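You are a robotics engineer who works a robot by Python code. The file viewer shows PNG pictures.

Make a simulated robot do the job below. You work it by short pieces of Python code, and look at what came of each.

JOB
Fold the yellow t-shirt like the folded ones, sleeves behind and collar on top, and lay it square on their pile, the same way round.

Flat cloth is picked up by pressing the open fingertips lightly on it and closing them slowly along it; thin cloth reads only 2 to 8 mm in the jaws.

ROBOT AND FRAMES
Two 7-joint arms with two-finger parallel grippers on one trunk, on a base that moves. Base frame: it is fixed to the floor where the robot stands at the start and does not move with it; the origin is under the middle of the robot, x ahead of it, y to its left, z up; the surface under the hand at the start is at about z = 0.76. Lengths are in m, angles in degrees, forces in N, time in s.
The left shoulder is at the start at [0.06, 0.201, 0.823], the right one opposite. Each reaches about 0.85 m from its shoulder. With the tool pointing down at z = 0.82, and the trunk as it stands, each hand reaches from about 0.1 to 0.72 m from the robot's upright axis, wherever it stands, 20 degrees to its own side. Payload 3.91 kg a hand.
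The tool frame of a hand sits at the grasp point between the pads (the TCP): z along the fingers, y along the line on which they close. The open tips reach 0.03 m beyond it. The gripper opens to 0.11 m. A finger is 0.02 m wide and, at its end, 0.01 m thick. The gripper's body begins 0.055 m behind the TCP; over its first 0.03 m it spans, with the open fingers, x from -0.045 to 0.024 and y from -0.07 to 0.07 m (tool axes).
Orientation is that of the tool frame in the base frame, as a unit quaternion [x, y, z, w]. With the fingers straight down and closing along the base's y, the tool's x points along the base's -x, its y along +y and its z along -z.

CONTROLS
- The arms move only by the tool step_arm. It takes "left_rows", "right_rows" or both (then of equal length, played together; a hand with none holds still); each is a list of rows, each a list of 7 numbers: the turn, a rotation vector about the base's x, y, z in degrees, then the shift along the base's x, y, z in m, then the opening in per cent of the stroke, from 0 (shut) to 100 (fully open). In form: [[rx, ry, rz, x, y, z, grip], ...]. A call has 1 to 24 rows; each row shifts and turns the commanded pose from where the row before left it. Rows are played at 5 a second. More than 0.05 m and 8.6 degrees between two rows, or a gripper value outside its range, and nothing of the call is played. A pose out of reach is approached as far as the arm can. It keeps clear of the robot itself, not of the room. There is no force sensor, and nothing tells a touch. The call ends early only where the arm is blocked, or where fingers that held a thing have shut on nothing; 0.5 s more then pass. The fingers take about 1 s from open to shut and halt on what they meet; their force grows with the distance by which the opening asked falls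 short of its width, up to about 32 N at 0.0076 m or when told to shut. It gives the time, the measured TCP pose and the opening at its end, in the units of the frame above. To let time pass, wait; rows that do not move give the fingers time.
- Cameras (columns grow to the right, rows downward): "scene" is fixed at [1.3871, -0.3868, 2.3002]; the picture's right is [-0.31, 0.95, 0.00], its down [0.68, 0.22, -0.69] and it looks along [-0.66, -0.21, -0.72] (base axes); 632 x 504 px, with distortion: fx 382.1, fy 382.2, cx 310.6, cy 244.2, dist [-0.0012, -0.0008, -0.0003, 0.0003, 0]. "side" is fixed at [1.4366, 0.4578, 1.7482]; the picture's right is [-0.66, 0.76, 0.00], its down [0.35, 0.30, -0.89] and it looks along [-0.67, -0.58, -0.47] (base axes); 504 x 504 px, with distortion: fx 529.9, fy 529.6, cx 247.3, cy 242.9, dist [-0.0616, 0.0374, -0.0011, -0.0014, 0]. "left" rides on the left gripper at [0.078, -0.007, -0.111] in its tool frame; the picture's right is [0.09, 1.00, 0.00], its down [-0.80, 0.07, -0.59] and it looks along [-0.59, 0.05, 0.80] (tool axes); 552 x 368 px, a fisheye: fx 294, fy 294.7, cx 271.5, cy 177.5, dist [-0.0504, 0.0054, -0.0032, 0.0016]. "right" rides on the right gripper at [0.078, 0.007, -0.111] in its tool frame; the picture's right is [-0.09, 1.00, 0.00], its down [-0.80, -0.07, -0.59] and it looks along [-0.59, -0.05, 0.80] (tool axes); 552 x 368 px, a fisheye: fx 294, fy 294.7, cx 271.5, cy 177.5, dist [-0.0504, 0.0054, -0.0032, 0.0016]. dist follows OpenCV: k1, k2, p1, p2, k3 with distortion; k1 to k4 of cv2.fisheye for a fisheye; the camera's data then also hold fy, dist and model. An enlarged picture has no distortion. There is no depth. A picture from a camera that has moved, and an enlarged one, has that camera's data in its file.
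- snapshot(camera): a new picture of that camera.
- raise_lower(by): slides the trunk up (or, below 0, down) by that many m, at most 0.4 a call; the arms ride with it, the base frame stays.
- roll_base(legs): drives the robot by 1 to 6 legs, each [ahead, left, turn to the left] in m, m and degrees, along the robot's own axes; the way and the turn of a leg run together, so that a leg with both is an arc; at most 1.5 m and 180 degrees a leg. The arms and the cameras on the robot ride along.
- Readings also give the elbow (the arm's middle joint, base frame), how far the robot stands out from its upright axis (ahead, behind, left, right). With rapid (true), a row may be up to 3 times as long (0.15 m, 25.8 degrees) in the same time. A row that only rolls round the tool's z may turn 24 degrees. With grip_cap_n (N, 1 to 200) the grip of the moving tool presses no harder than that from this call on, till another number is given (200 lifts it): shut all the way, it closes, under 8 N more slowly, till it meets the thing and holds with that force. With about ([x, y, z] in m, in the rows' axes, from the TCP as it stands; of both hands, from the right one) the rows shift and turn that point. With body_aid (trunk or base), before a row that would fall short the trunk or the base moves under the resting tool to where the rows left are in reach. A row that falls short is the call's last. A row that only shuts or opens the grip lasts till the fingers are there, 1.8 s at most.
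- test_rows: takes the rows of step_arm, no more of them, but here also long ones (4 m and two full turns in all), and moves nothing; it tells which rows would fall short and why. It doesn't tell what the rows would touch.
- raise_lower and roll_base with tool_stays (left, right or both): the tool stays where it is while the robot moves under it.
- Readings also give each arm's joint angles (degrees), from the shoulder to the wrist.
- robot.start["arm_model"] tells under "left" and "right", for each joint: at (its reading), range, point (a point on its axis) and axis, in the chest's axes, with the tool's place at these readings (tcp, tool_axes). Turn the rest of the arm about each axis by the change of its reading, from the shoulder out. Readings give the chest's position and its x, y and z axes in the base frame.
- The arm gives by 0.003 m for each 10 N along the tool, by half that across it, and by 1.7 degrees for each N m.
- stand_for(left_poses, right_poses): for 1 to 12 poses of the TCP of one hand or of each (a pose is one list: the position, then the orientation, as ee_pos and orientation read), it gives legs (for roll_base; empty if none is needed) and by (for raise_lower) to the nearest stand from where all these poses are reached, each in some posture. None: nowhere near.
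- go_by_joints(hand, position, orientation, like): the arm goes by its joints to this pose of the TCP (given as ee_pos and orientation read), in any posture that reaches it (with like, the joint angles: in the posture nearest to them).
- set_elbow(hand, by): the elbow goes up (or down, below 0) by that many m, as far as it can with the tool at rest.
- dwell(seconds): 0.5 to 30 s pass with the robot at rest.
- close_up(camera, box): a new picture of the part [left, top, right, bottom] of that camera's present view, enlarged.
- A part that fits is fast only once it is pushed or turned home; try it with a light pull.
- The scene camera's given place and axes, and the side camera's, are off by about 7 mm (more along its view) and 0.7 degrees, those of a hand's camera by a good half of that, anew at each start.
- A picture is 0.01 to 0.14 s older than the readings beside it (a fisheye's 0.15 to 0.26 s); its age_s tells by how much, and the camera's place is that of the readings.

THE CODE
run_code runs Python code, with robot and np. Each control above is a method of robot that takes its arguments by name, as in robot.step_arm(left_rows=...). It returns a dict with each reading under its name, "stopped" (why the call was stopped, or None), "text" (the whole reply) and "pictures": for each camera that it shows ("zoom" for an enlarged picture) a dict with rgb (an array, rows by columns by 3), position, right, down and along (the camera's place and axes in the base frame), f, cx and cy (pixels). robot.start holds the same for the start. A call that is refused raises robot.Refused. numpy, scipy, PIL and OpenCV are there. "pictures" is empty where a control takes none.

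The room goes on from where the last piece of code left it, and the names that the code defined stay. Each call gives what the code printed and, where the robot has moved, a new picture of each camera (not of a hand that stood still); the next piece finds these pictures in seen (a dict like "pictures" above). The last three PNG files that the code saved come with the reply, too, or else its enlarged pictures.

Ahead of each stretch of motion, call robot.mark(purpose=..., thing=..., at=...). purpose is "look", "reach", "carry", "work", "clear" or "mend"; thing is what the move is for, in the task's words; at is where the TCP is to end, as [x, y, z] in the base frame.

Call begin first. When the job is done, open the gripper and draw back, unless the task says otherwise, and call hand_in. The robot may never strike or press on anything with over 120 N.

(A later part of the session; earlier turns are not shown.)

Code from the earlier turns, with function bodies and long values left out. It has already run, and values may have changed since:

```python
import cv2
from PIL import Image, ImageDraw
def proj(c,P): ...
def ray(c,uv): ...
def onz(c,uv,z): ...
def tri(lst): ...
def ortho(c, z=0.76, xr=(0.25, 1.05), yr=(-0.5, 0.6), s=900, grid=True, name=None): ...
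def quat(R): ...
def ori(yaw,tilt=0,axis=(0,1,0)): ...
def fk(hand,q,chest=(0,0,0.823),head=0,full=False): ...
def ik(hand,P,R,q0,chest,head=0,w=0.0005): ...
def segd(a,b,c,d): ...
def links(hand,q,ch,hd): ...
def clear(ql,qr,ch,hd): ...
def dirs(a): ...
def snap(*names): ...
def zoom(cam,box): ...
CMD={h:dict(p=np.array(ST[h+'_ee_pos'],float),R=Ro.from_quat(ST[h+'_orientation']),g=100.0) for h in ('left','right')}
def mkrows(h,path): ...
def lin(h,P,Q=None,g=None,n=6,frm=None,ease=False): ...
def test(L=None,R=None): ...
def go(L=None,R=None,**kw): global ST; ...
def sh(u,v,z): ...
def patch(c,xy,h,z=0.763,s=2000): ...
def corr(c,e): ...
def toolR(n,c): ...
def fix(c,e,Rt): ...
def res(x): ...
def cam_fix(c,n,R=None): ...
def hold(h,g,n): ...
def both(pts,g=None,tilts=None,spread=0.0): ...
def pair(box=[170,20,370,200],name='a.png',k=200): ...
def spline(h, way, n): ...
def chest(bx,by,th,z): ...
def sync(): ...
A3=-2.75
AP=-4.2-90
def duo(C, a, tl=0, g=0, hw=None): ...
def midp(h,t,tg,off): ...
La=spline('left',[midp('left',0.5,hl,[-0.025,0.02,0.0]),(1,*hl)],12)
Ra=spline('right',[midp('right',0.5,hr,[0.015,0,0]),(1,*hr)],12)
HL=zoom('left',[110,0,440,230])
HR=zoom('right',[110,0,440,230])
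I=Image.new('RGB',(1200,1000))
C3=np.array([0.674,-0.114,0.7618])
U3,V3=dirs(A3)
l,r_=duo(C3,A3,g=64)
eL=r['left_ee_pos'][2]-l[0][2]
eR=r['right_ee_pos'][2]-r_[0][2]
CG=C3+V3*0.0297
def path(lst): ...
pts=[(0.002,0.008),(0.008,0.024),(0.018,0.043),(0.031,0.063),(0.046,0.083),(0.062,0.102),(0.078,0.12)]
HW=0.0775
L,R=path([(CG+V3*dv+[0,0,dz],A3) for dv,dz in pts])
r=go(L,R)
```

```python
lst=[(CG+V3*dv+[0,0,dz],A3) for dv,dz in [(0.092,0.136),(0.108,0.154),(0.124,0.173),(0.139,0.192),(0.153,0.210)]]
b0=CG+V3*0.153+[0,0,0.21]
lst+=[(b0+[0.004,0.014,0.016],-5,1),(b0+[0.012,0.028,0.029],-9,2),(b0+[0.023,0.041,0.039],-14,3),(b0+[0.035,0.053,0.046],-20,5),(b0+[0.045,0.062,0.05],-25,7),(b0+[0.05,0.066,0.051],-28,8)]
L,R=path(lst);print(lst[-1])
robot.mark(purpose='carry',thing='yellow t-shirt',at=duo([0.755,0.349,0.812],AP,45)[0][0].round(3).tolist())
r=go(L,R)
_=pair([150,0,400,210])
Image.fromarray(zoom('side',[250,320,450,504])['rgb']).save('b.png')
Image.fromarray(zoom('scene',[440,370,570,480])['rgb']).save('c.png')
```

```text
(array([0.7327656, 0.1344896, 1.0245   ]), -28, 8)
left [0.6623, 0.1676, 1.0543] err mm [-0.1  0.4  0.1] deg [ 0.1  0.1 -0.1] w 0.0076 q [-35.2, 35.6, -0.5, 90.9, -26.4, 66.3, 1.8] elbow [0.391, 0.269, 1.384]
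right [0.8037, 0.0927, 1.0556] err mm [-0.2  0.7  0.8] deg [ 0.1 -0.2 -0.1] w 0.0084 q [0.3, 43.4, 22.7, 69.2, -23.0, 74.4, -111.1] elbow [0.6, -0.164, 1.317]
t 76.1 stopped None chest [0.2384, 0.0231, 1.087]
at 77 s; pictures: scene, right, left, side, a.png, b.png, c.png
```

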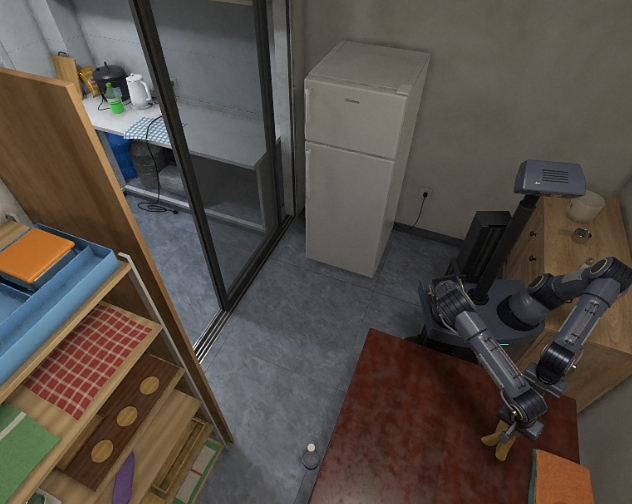

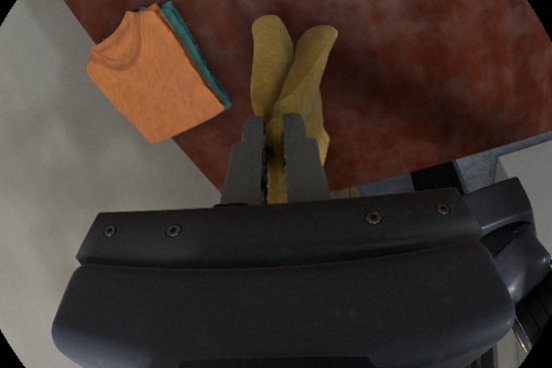

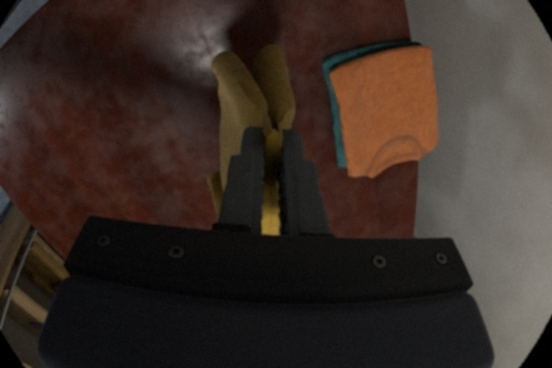

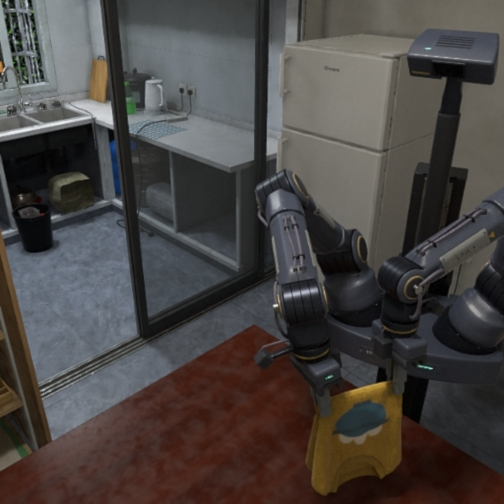

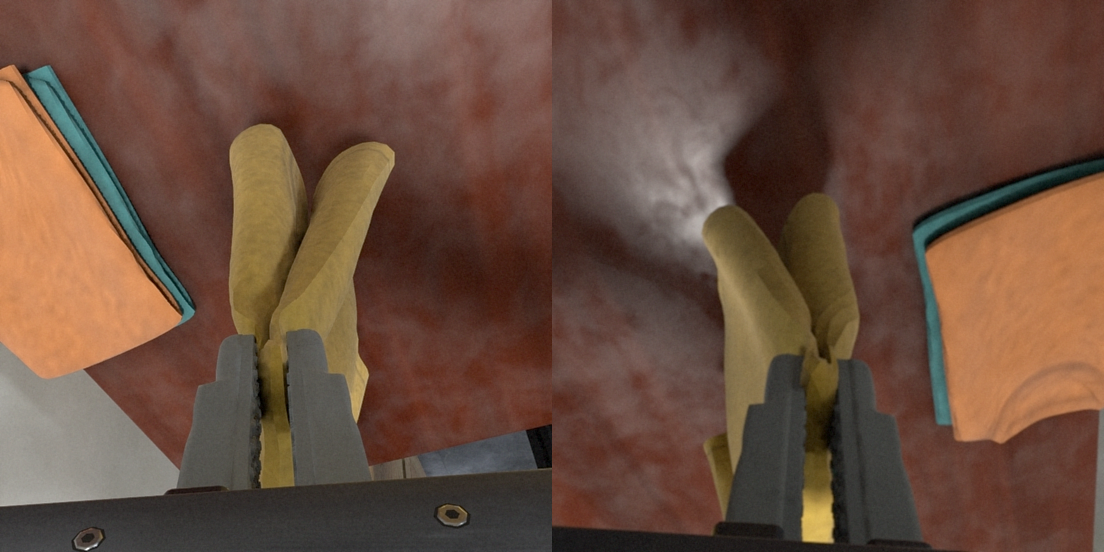

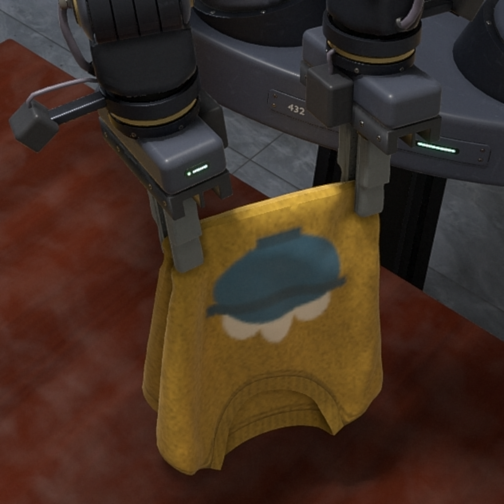

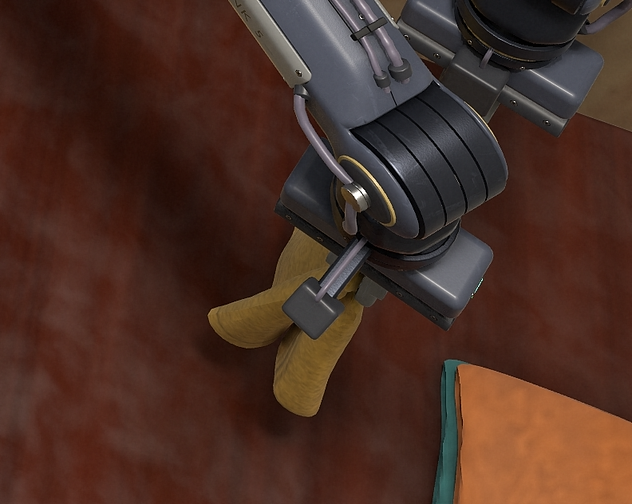

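```python
c0=lst[-1][0];c1=np.array([0.95,0.335,1.015]);n=16;lst=[]
for i in range(1,n+1):
    t=i/n;t=0.3*t+0.7*(3*t*t-2*t**3)
    lst.append((c0+(c1-c0)*t+np.array([-0.02,0.02,0.006])*4*t*(1-t),-28+(AP+28)*t,8+37*t))
L,R=path(lst)
lay=[duo([0.90,0.339,0.965],AP,45),duo([0.84,0.343,0.91],AP,45),duo([0.79,0.346,0.85],AP,45),duo([0.755,0.349,0.812],AP,45),duo([0.72,0.351,0.847],AP,45)]
t=robot.test_rows(left_rows=mkrows('left',L+[s[0] for s in lay]),right_rows=mkrows('right',R+[s[1] for s in lay]));print(t['text'])
if t['text'].startswith('every row'):
    r=go(L,R)
    HR,HL=pair([130,0,430,230])
    Image.fromarray(zoom('scene',[500,390,632,504])['rgb']).save('c.png')
```

```text
every row is in reach
left [0.9347, 0.4141, 1.0368] err mm [0.2 0.3 0.6] deg [-0.1  0.1  0.2] w 0.0073 q [8.3, 59.5, 26.1, 48.1, -35.7, 36.3, -99.9] elbow [0.4791, 0.412, 1.234]
right [0.9231, 0.2541, 1.0379] err mm [-0.   0.1  1. ] deg [-0.  -0.   0.3] w 0.0078 q [-35.0, 63.8, -19.8, 55.9, -41.0, 36.1, -22.1] elbow [0.557, 0.029, 1.287]
t 81.7 stopped None chest [0.2388, 0.0245, 1.087]
at 82 s; pictures: scene, right, left, side, a.png, c.png
```

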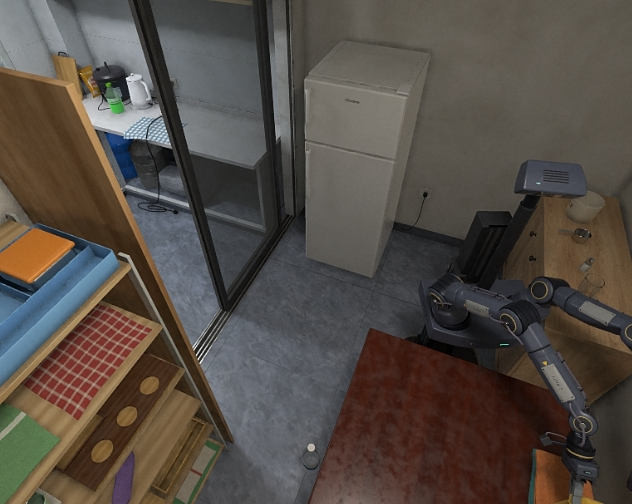

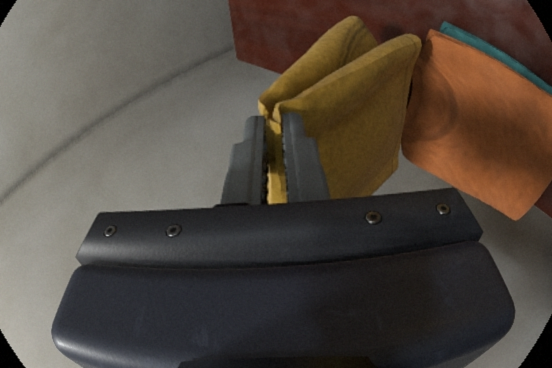

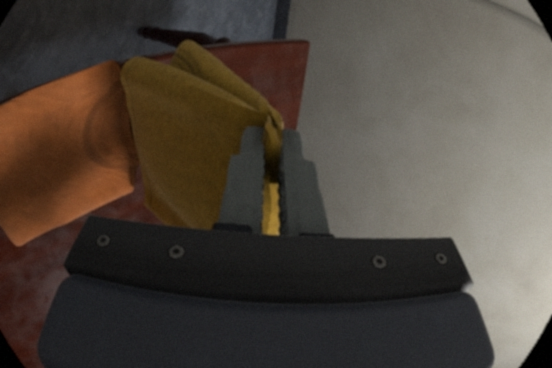

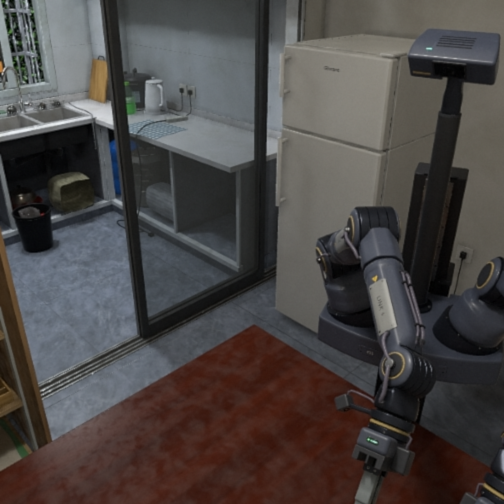

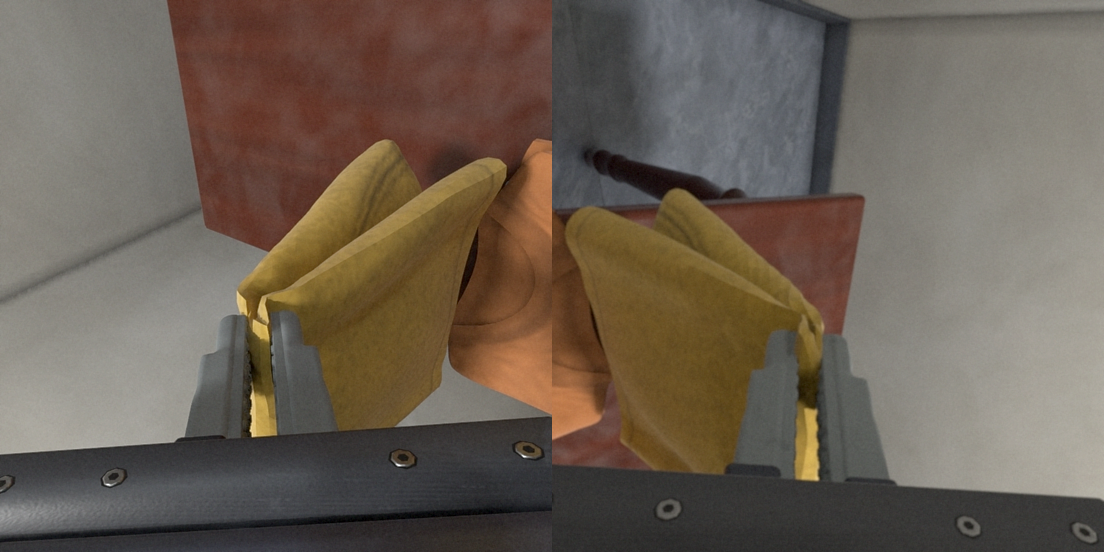

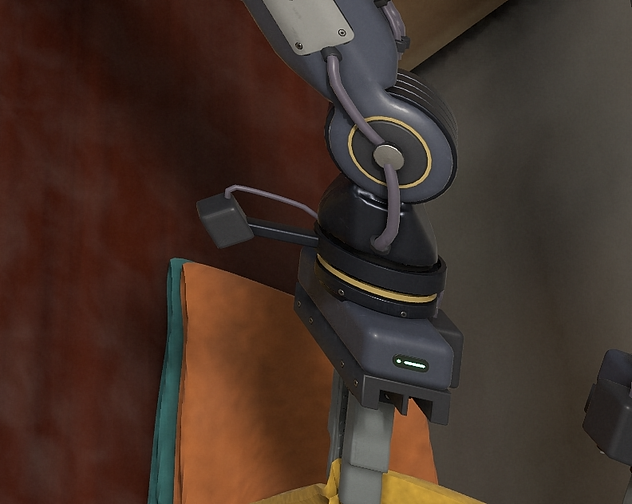

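```python
HLf=cam_fix(HL,'left');HRf=cam_fix(HR,'right')
print('hem right',tri([(HRf,(503,166)),(HLf,(72,441))]))
print('hem left',tri([(HRf,(440,384)),(HLf,(16,228))]))
def onplane(c,uv,p0,nrm):
    d_=ray(c,[uv])[0];o=c['position'];return o+d_*((np.array(p0)-o)@nrm)/(d_@nrm)
Up,Vp=dirs(AP)
print('collar half right',onplane(HRf,(388,141),c1+0.09*Up,Up).round(3),'left',onplane(HLf,(125,190),c1-0.09*Up,Up).round(3))
print('pile check',onz(HRf,[(449,360)],0.793).round(3),onz(HLf,[(49,421)],0.793).round(3))
```

```text
hem right (array([0.92895601, 0.24424771, 0.83032973]), [np.float64(0.0008894564716789478), np.float64(0.0008894564716792817)])
hem left (array([0.93681229, 0.41823895, 0.82676508]), [np.float64(0.0026814519108631705), np.float64(0.00268145191086315)])
collar half right [1.013 0.24  0.812] left [1.043 0.418 0.778]
pile check [[0.943 0.417 0.793]] [[0.926 0.244 0.793]]
at 82 s; pictures: none, as the robot has not moved
```

```python
F=np.array([0.933,0.3385,0])
def lp(s,z,tl=45,g=0): return (F+s*Vp+[0,0,z],AP,tl,g)
L,R=path([lp(*x) for x in [(0.019,1.006),(0.020,0.995),(0.016,0.984),(0.002,0.977),(-0.017,0.974),(-0.038,0.969),(-0.060,0.961),(-0.078,0.951),(-0.09,0.942)]])
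r=go(L,R)
HR,HL=pair([130,0,430,230])
Image.fromarray(zoom('scene',[500,390,632,504])['rgb']).save('c.png')
```

```text
left [0.827, 0.4243, 0.9632] err mm [-0.8  0.4 -0. ] deg [-0.2  0.2 -0.3] w 0.0073 q [18.3, 47.8, 20.5, 82.1, -38.3, 13.4, -94.7] elbow [0.415, 0.449, 1.274]
right [0.8163, 0.264, 0.9639] err mm [-0.  -0.1  0. ] deg [-0.2 -0.2 -0.1] w 0.0078 q [-53.0, 66.7, -34.1, 79.1, -46.1, 22.9, 3.7] elbow [0.476, 0.082, 1.298]
t 84.7 stopped None chest [0.2382, 0.0248, 1.087]
at 85 s; pictures: scene, right, left, side, a.png, c.png
```

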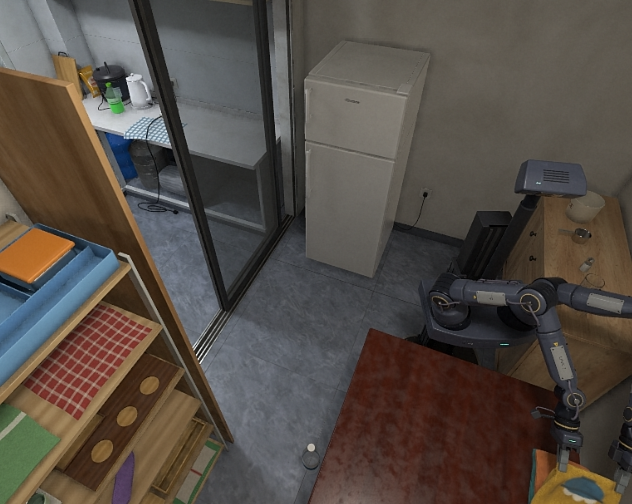

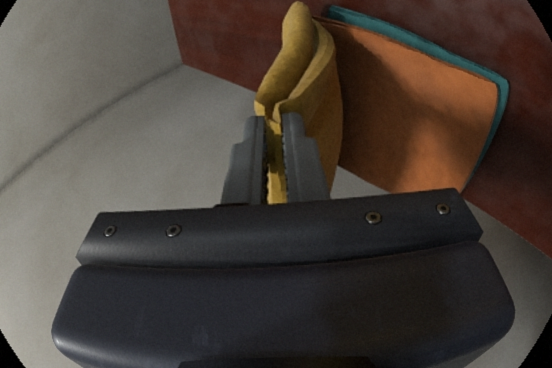

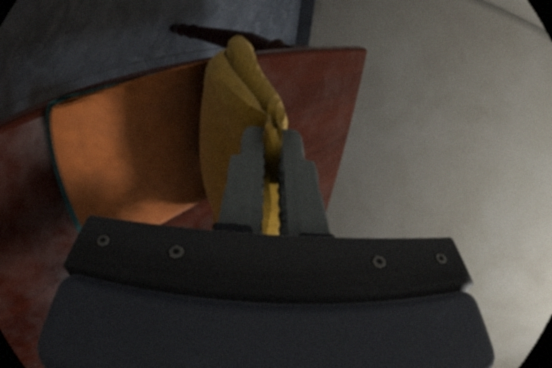

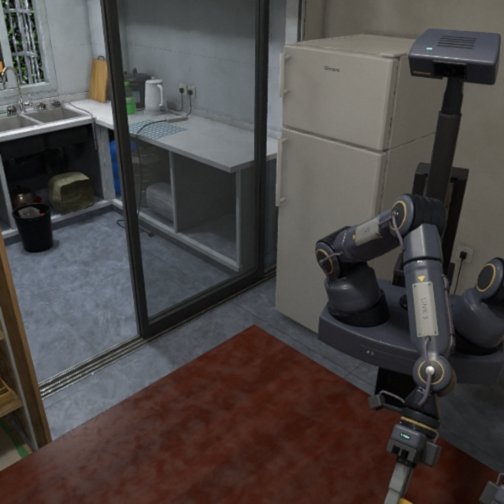

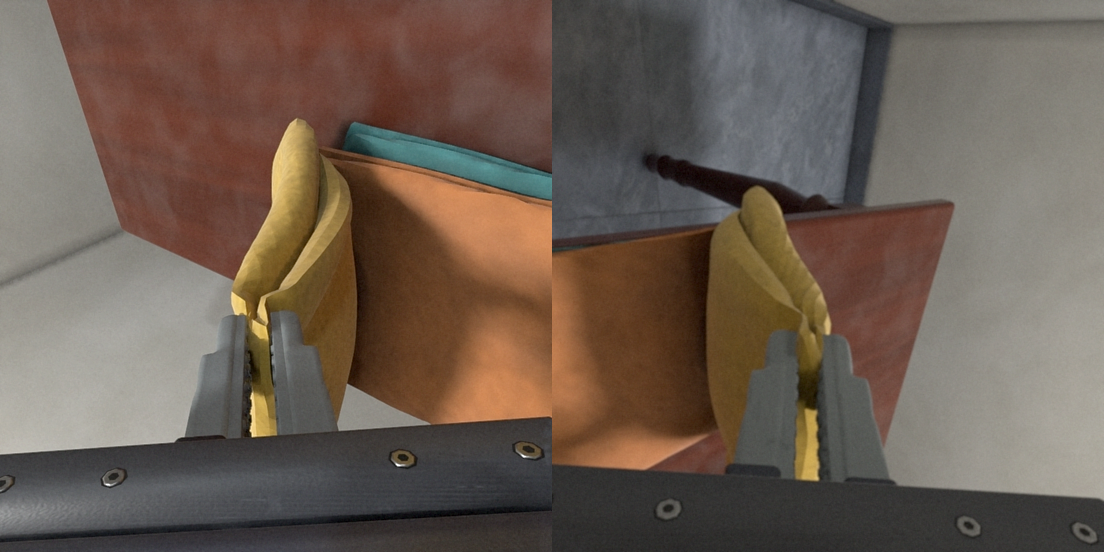

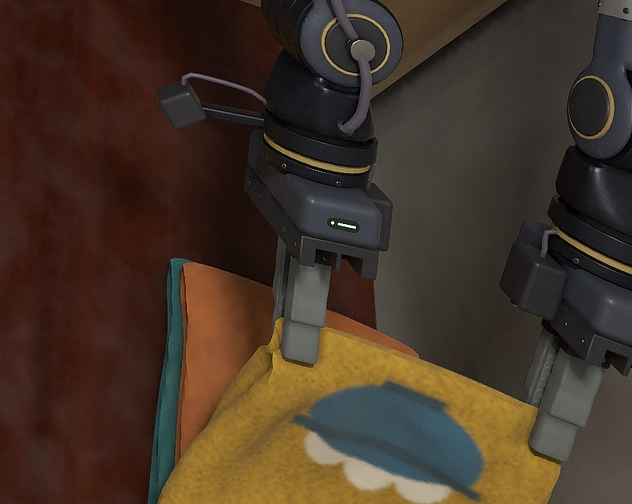

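```python
L,R=path([lp(*x) for x in [(-0.100,0.931),(-0.113,0.914),(-0.126,0.895),(-0.138,0.876),(-0.149,0.858),(-0.159,0.842),(-0.167,0.829),(-0.173,0.819),(-0.176,0.814)]])
r=go(L,R)
HR,HL=pair([100,0,460,230])
Zp=zoom('scene',[500,400,632,504])
Image.fromarray(Zp['rgb']).save('b.png')
ortho(cam_fix(Zp,'scene'),z=0.81,xr=(0.68,1.0),yr=(0.19,0.51),s=2000,name='c.png')
```

```text
left [0.7415, 0.4308, 0.8361] err mm [-0.5  0.6  0.9] deg [-0.2 -0.  -0.2] w 0.0073 q [20.6, 53.1, 5.6, 97.2, -40.7, -12.5, -95.2] elbow [0.428, 0.46, 1.245]
right [0.7301, 0.2704, 0.8369] err mm [-0.5 -0.   1. ] deg [-0.1 -0.3 -0.1] w 0.0078 q [-69.1, 88.4, -46.1, 87.5, -42.2, 8.7, 27.6] elbow [0.381, 0.164, 1.204]
t 87.4 stopped None chest [0.2376, 0.025, 1.0871]
at 87 s; pictures: scene, right, left, side, a.png, b.png, c.png
```

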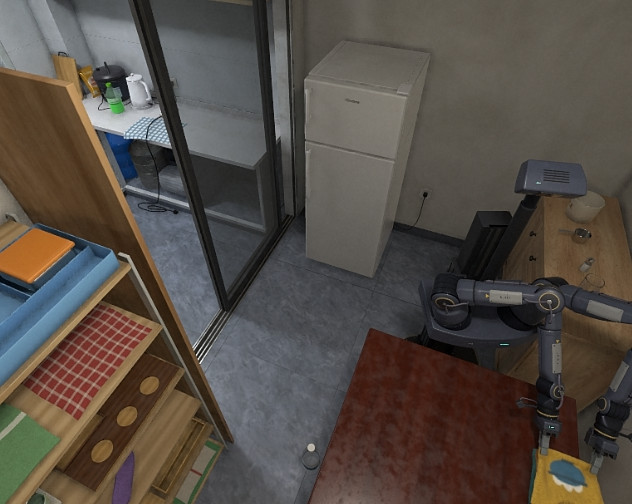

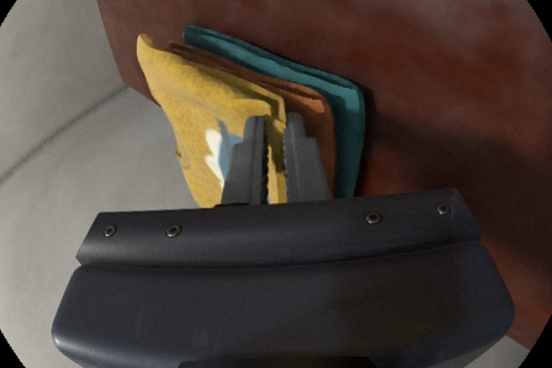

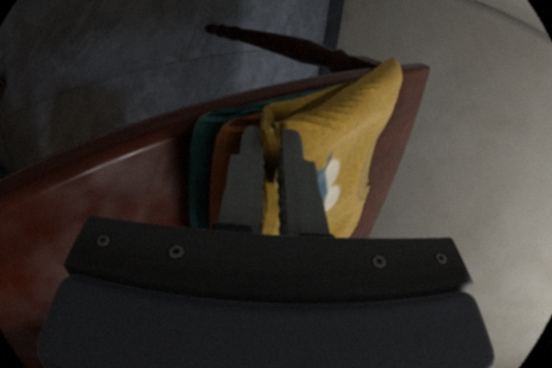

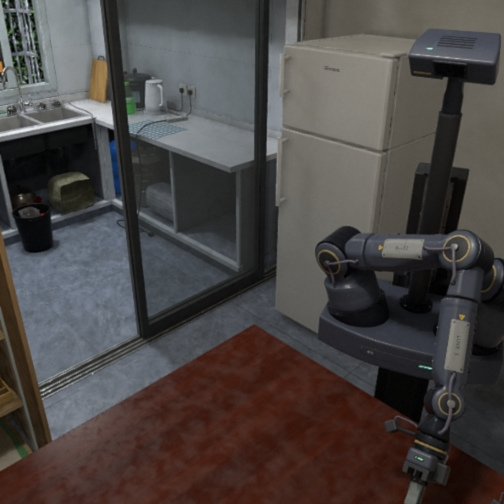

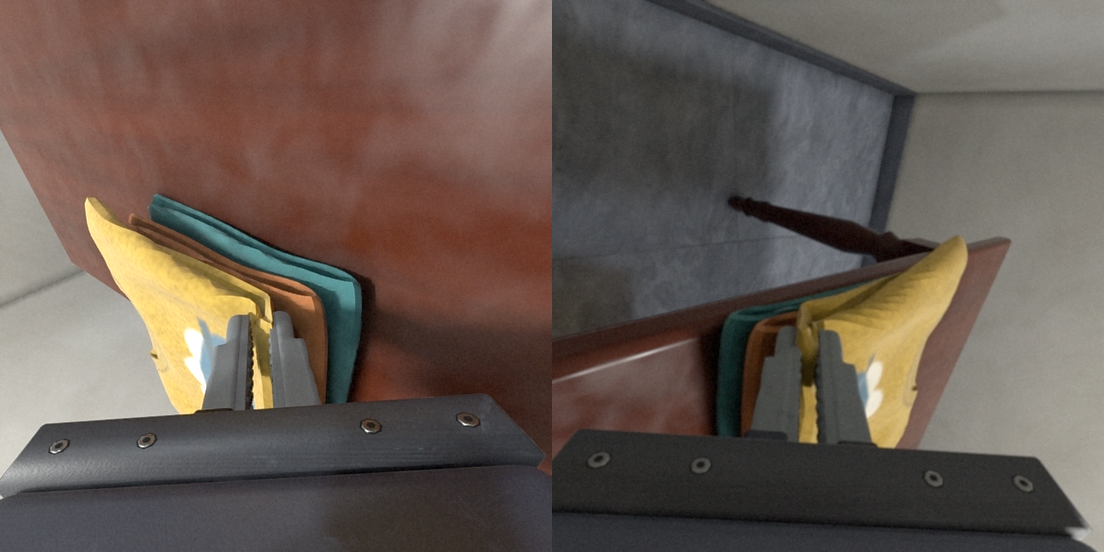

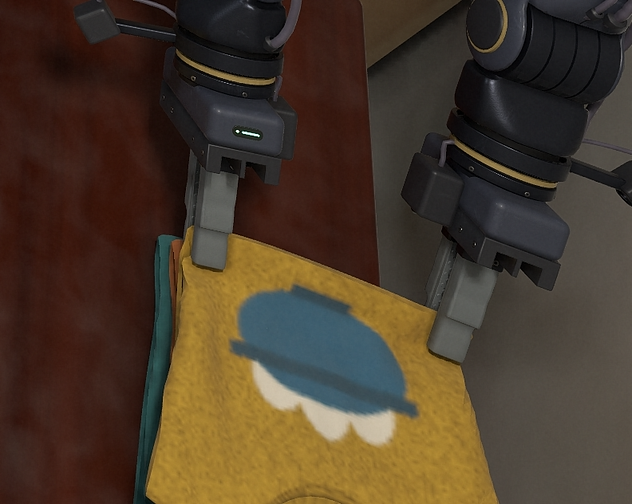

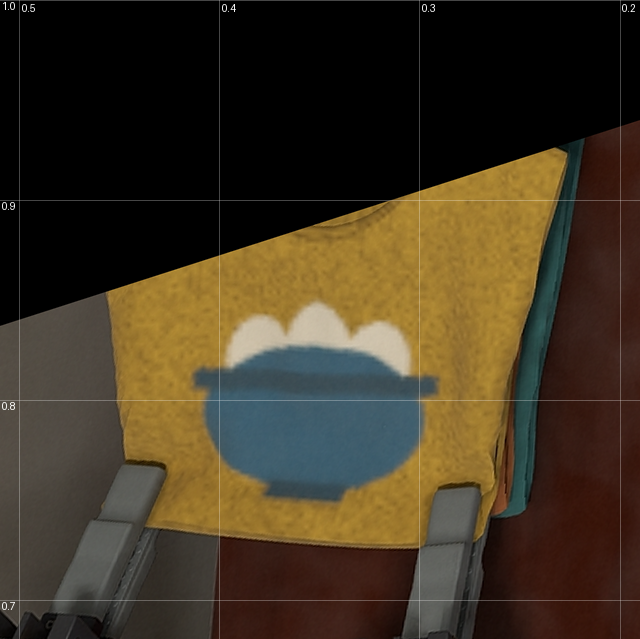

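```python
P={}
nrm=np.cos(np.radians(45))*Vp+np.sin(np.radians(45))*np.array([0,0,1.0]);back=-np.sin(np.radians(45))*Vp+np.cos(np.radians(45))*np.array([0,0,1.0])
c=F-0.176*Vp+[0,0,0.814]
lst=[(c+0.004*nrm,AP,45,15),(c+0.008*nrm,AP,45,24),(c+0.009*nrm+0.008*back,AP,45,26),(c+0.009*nrm+0.022*back,AP,45,28),(c+0.009*nrm+0.038*back,AP,45,30),(c+0.012*nrm+0.056*back,AP,44,36),
     (c+0.024*nrm+0.074*back,AP,41,48),(c+0.042*nrm+0.090*back,AP,37,62),(c+0.062*nrm+0.102*back,AP,33,76),(c+0.078*nrm+0.110*back,AP,30,90),(c+0.085*nrm+0.113*back,AP,29,100)]
L,R=path(lst)
t=robot.test_rows(left_rows=mkrows('left',L),right_rows=mkrows('right',R));print(t['text'])
if t['text'].startswith('every row'):
    robot.mark(purpose='clear',thing='yellow t-shirt',at=L[-1][0].round(3).tolist())
    r=go(L,R)
    HR,HL=pair([130,0,430,230],k=255)
    Zp=zoom('scene',[500,400,632,504])
    Image.fromarray(Zp['rgb']).save('b.png')
    HLf=cam_fix(HL,'left');HRf=cam_fix(HR,'right');Zpf=cam_fix(Zp,'scene')
    I=Image.new('RGB',(1920,640))
    for i,c_ in enumerate((HLf,HRf,Zpf)): I.paste(ortho(c_,z=0.815,xr=(0.68,1.0),yr=(0.19,0.51),s=2000),(640*i,0))
    I.save('c.png')
```

```text
every row is in reach
left [0.7282, 0.4318, 0.9807] err mm [-0.7  0.6  0.5] deg [-0.  -0.1  0.1] w 0.1099 q [23.2, 35.8, 24.3, 92.6, -38.5, 30.8, -93.3] elbow [0.357, 0.447, 1.318]
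right [0.7172, 0.2715, 0.9817] err mm [-0.2  0.1  0.9] deg [ 0.  -0.   0.1] w 0.1099 q [-51.7, 55.1, -18.6, 85.5, -35.9, 34.9, -5.7] elbow [0.476, 0.031, 1.344]
t 90.2 stopped None chest [0.2378, 0.0246, 1.087]
at 90 s; pictures: scene, right, left, side, a.png, b.png, c.png
```

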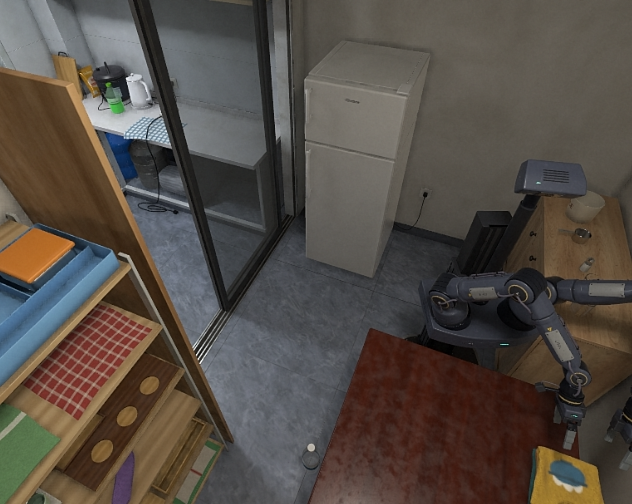

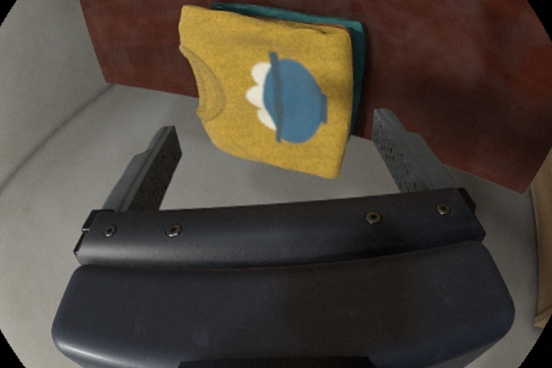

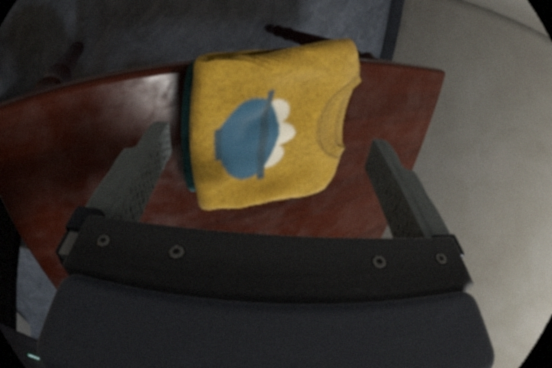

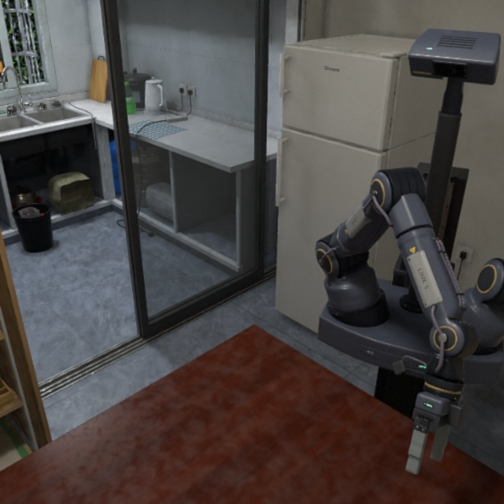

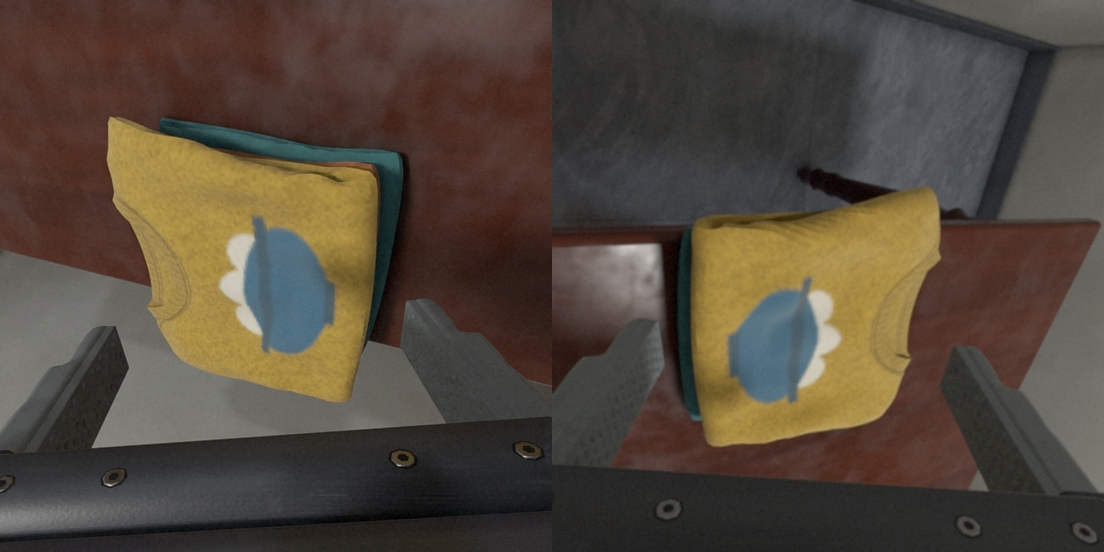

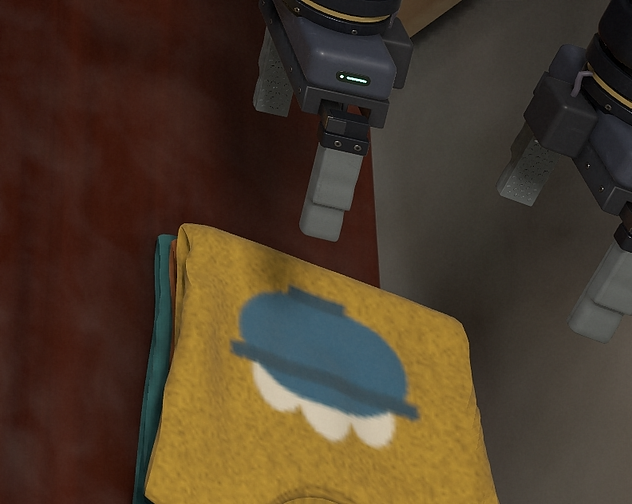

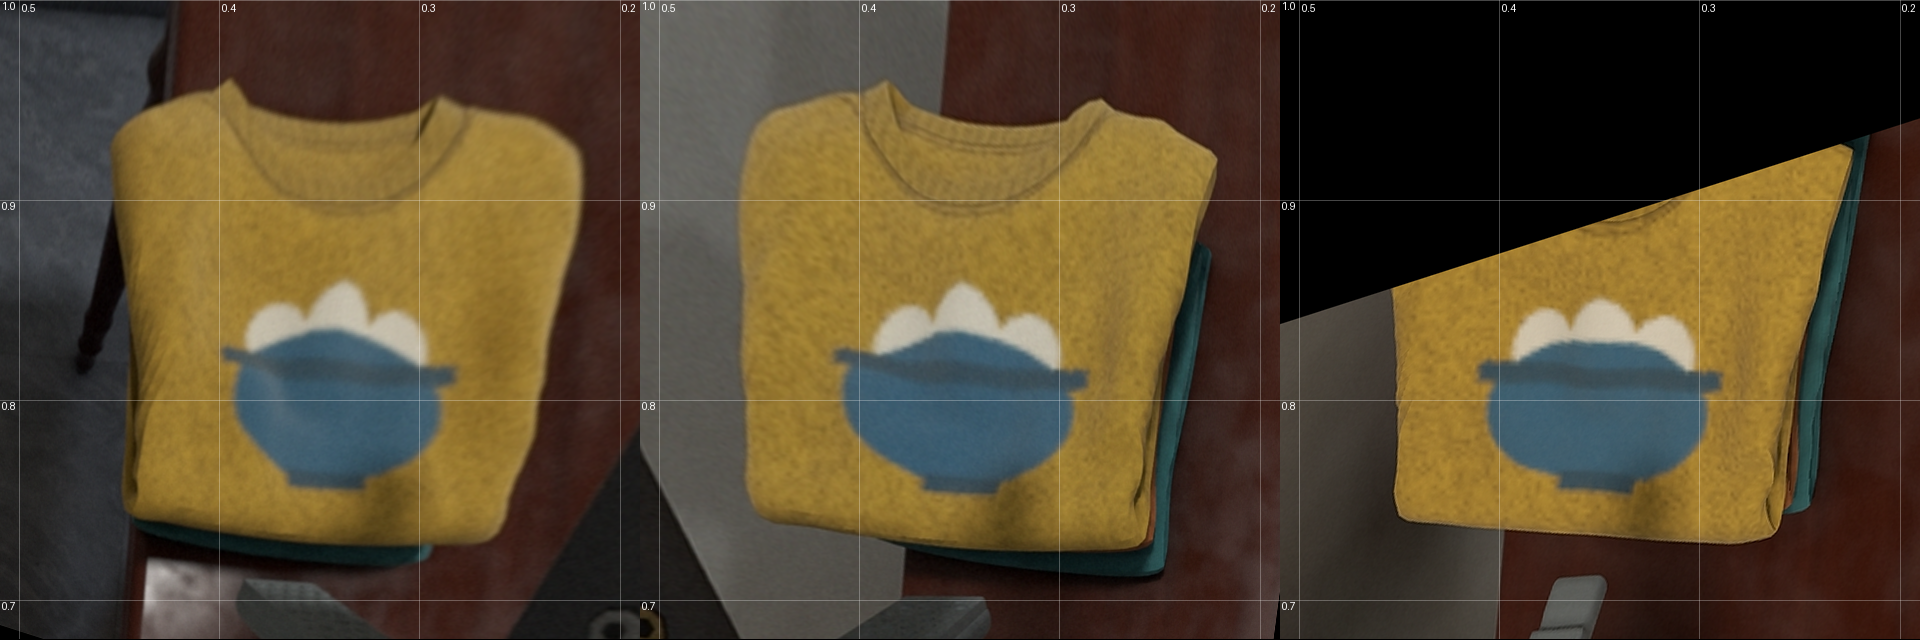

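```python
def heightmap(cs,xr=(0.70,0.98),yr=(0.20,0.48),s=1500,zs=np.arange(0.785,0.865,0.001),sig=7):
    sc=[]
    for z in zs:
        A=[]
        for c_ in cs:
            g=np.array(ortho(c_,z=z,xr=xr,yr=yr,s=s,grid=False)).astype(np.float32);g=np.log(g[...,0]+g[...,1]+10)
            g=cv2.GaussianBlur(g,(0,0),1.2)-cv2.GaussianBlur(g,(0,0),5);g=g/np.sqrt(cv2.GaussianBlur(g*g,(0,0),sig)+1e-6);A.append(g)
        sc.append(sum(cv2.GaussianBlur(A[i]*A[j],(0,0),sig) for i in range(len(A)) for j in range(i)))
    sc=np.array(sc);return zs[sc.argmax(0)],sc.max(0)
HL2=cam_fix(zoom('left',[175,30,375,220]),'left');HR2=cam_fix(zoom('right',[170,0,375,190]),'right')
Hm,Sc=heightmap([HL2,HR2],sig=9)
ys=np.arange(0.46,0.21,-0.02);print('      ',' '.join('%5.2f'%y for y in ys))
for x in np.arange(0.96,0.72,-0.02):
    print('%.2f  '%x,' '.join(('%5.0f'%((Hm[int((0.98-x)*1500),int((0.48-y)*1500)]-0.793)*1000) if Sc[int((0.98-x)*1500),int((0.48-y)*1500)]>0.3 else '    .') for y in ys))
col=cv2.applyColorMap(np.clip((Hm-0.79)/0.06*255,0,255).astype(np.uint8),cv2.COLORMAP_JET)[...,::-1].copy();col[Sc<0.3]=0
Image.fromarray(col).resize((840,840)).save('a.png')
I=Image.new('RGB',(1104,552));I.paste(Image.fromarray(HR2['rgb']),(0,0));I.paste(Image.fromarray(HL2['rgb']),(552,0));I.save('b.png')
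```

```text
        0.46  0.44  0.42  0.40  0.38  0.36  0.34  0.32  0.30  0.28  0.26  0.24  0.22
0.96       .     .    20    17    14     9     2     3    62    16     .     .     .
0.94       .    25     .     .     .    19    20    14     .    25    27     .     .
0.92       .     .     .     .    26     .    37    68    27    27    38    30    24
0.90       .     .    36    28    27    26    23    28    28    28     .     .    26
0.88      29     .    36    28    26    29    31    31    28    27    32     .    51
0.86      50     .     8    48    26    27    31     .    25     .     .    28     3
0.84      25     .     .     .    24    27    29    25    25    26     .    29     1
0.82      19    -8     .    32    24    24    35    28    25     .     .    29     0
0.80       .    36     .    34    48     .    37     .    25     .     .    20    -2
0.78       .    35    53    33    33    32     .     .    25     .     .    20    -6
0.76       .    34    54    31    31    24    22    23     .    53    29    47    24
0.74       .    23    19    21     .     .     .    -8    -8    -8    20     .    17
at 90 s; pictures: a.png, b.png
```

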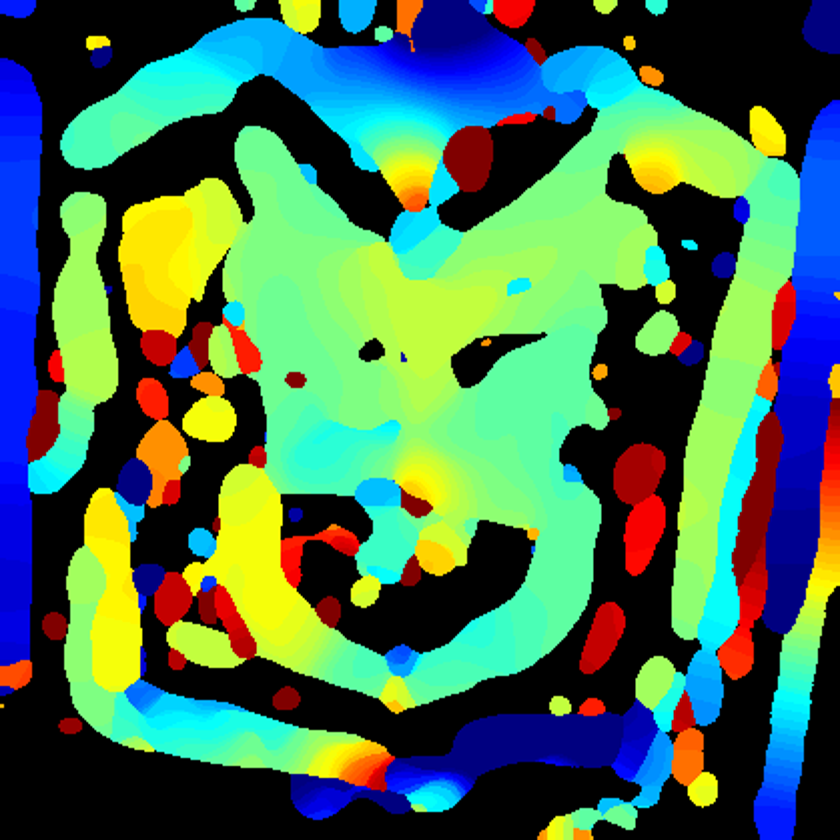

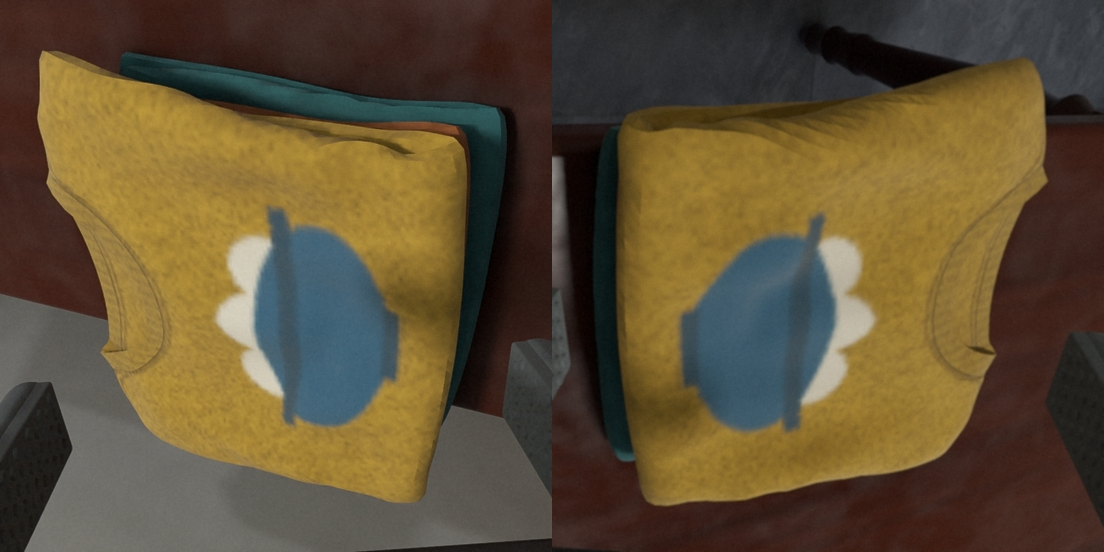

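```python
TL=5
cP=np.array([0.912,0.338,0.812]);c0=lst[-1][0]
app=[]
for t,fx,fz,fw in [(0.1,0.06,0.0,0.08),(0.2,0.18,0.02,0.24),(0.3,0.33,0.07,0.44),(0.4,0.49,0.16,0.64),(0.5,0.64,0.29,0.82),(0.6,0.77,0.45,0.94),(0.7,0.88,0.63,1),(0.8,0.95,0.80,1),(0.9,0.99,0.93,0.98),(1,1,1,0.92)]:
    p=c0+(cP-c0)*np.array([fx,fx,fz]);app.append((p,AP,29+6*t,max(0,100*(1-t/0.6)),0.0775+(0.147-0.0775)*fw))
push=[(cP,AP,35,0,hw) for hw in (0.134,0.127,0.120,0.113,0.106,0.100,0.095)]
L,R=path(app+push)
t=robot.test_rows(left_rows=mkrows('left',L),right_rows=mkrows('right',R));print(t['text'])
if t['text'].startswith('every row'):
    robot.mark(purpose='reach',thing='yellow t-shirt',at=L[len(app)-1][0].round(3).tolist())
    r=go(L[:len(app)],R[:len(app)])
    HR,HL=pair([130,0,430,230],k=255)
    Image.fromarray(zoom('scene',[500,400,632,504])['rgb']).save('b.png')
```

```text
every row is in reach
left [0.905, 0.484, 0.837] err mm [-0.5  1.1  0.5] deg [ 0.2  0.1 -0.1] w 0.0 q [19.5, 80.5, 32.5, 32.7, -33.2, 41.8, -120.8] elbow [0.497, 0.444, 1.101]
right [0.8842, 0.1931, 0.8375] err mm [-0.2  0.1  0.3] deg [-0.3 -0.2 -0. ] w 0.0 q [-31.7, 74.5, -27.0, 72.4, -41.8, 13.7, -9.7] elbow [0.579, 0.054, 1.231]
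t 92.8 stopped None chest [0.2388, 0.0247, 1.087]
at 93 s; pictures: scene, right, left, side, a.png, b.png
```

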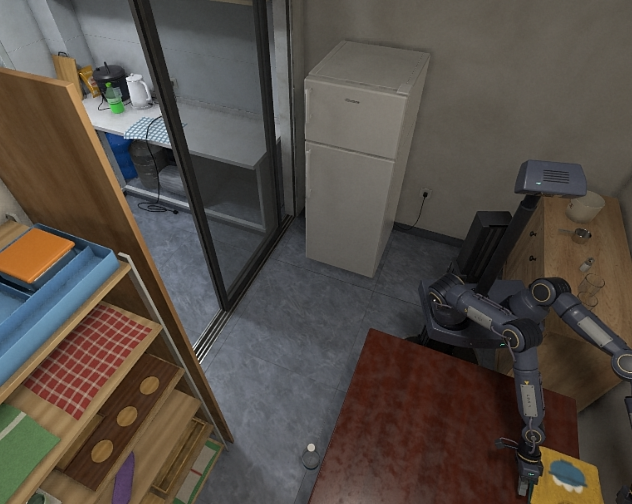

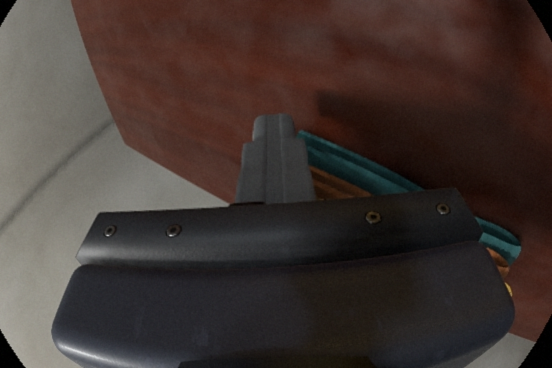

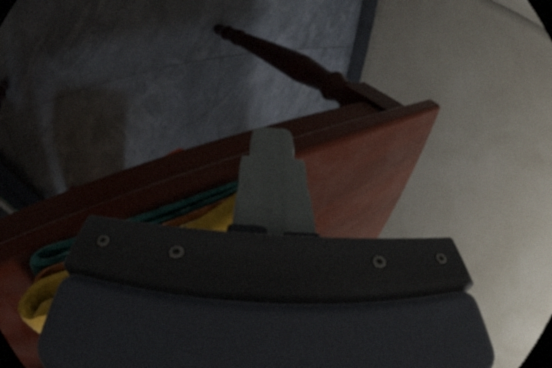

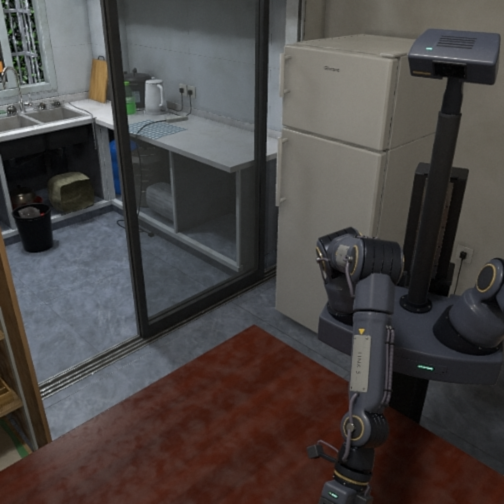

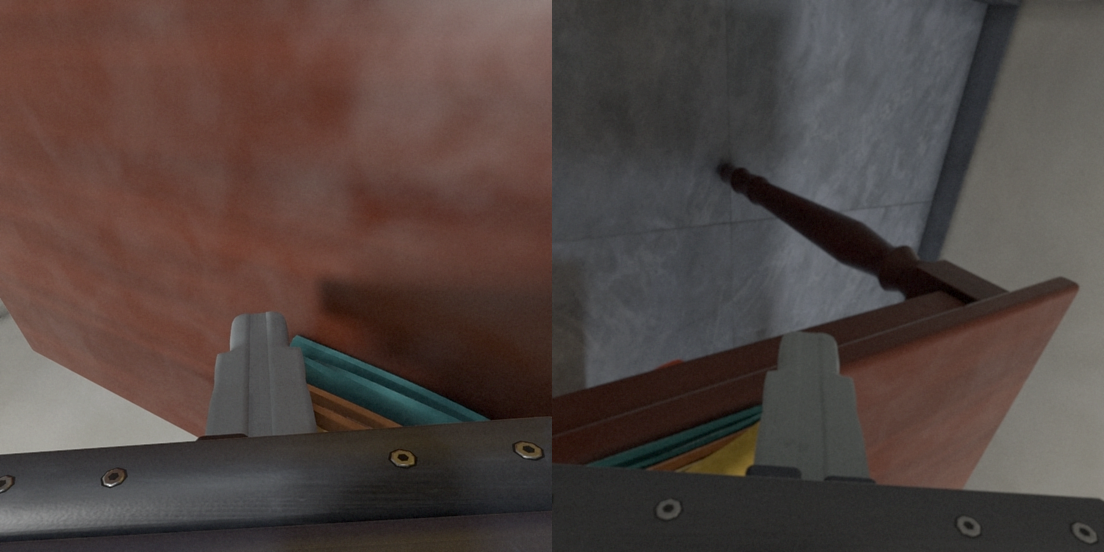

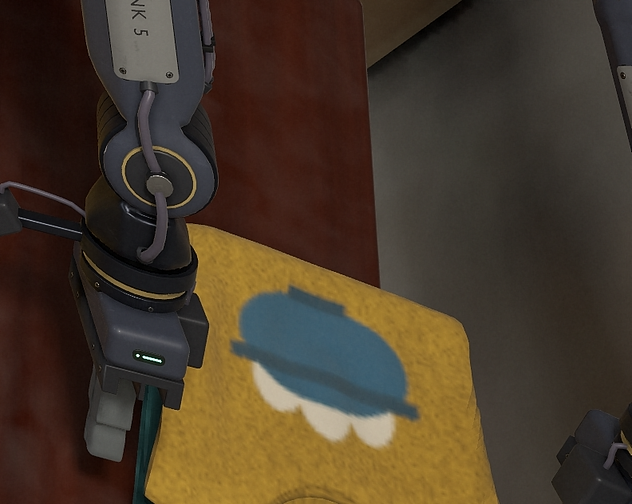

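```python
robot.mark(purpose='work',thing='yellow t-shirt',at=L[-1][0].round(3).tolist())
r=go(L[len(app):],R[len(app):])
HR,HL=pair([130,40,430,260],k=255)
Zp=zoom('scene',[500,400,632,504]);Image.fromarray(Zp['rgb']).save('b.png')
```

```text
left [0.9015, 0.4367, 0.8369] err mm [-0.6  0.1  0.4] deg [ 0.1  0.  -0.2] w 0.0 q [17.5, 76.4, 28.1, 44.8, -35.1, 34.1, -111.6] elbow [0.497, 0.441, 1.128]
right [0.8872, 0.2397, 0.8376] err mm [-0.6  0.4  0.4] deg [-0.3 -0.1  0. ] w 0.0 q [-31.3, 78.5, -22.5, 62.3, -40.2, 21.5, -11.8] elbow [0.5821, 0.065, 1.209]
t 94.6 stopped None chest [0.2388, 0.0248, 1.087]
at 95 s; pictures: scene, right, left, side, a.png, b.png
```

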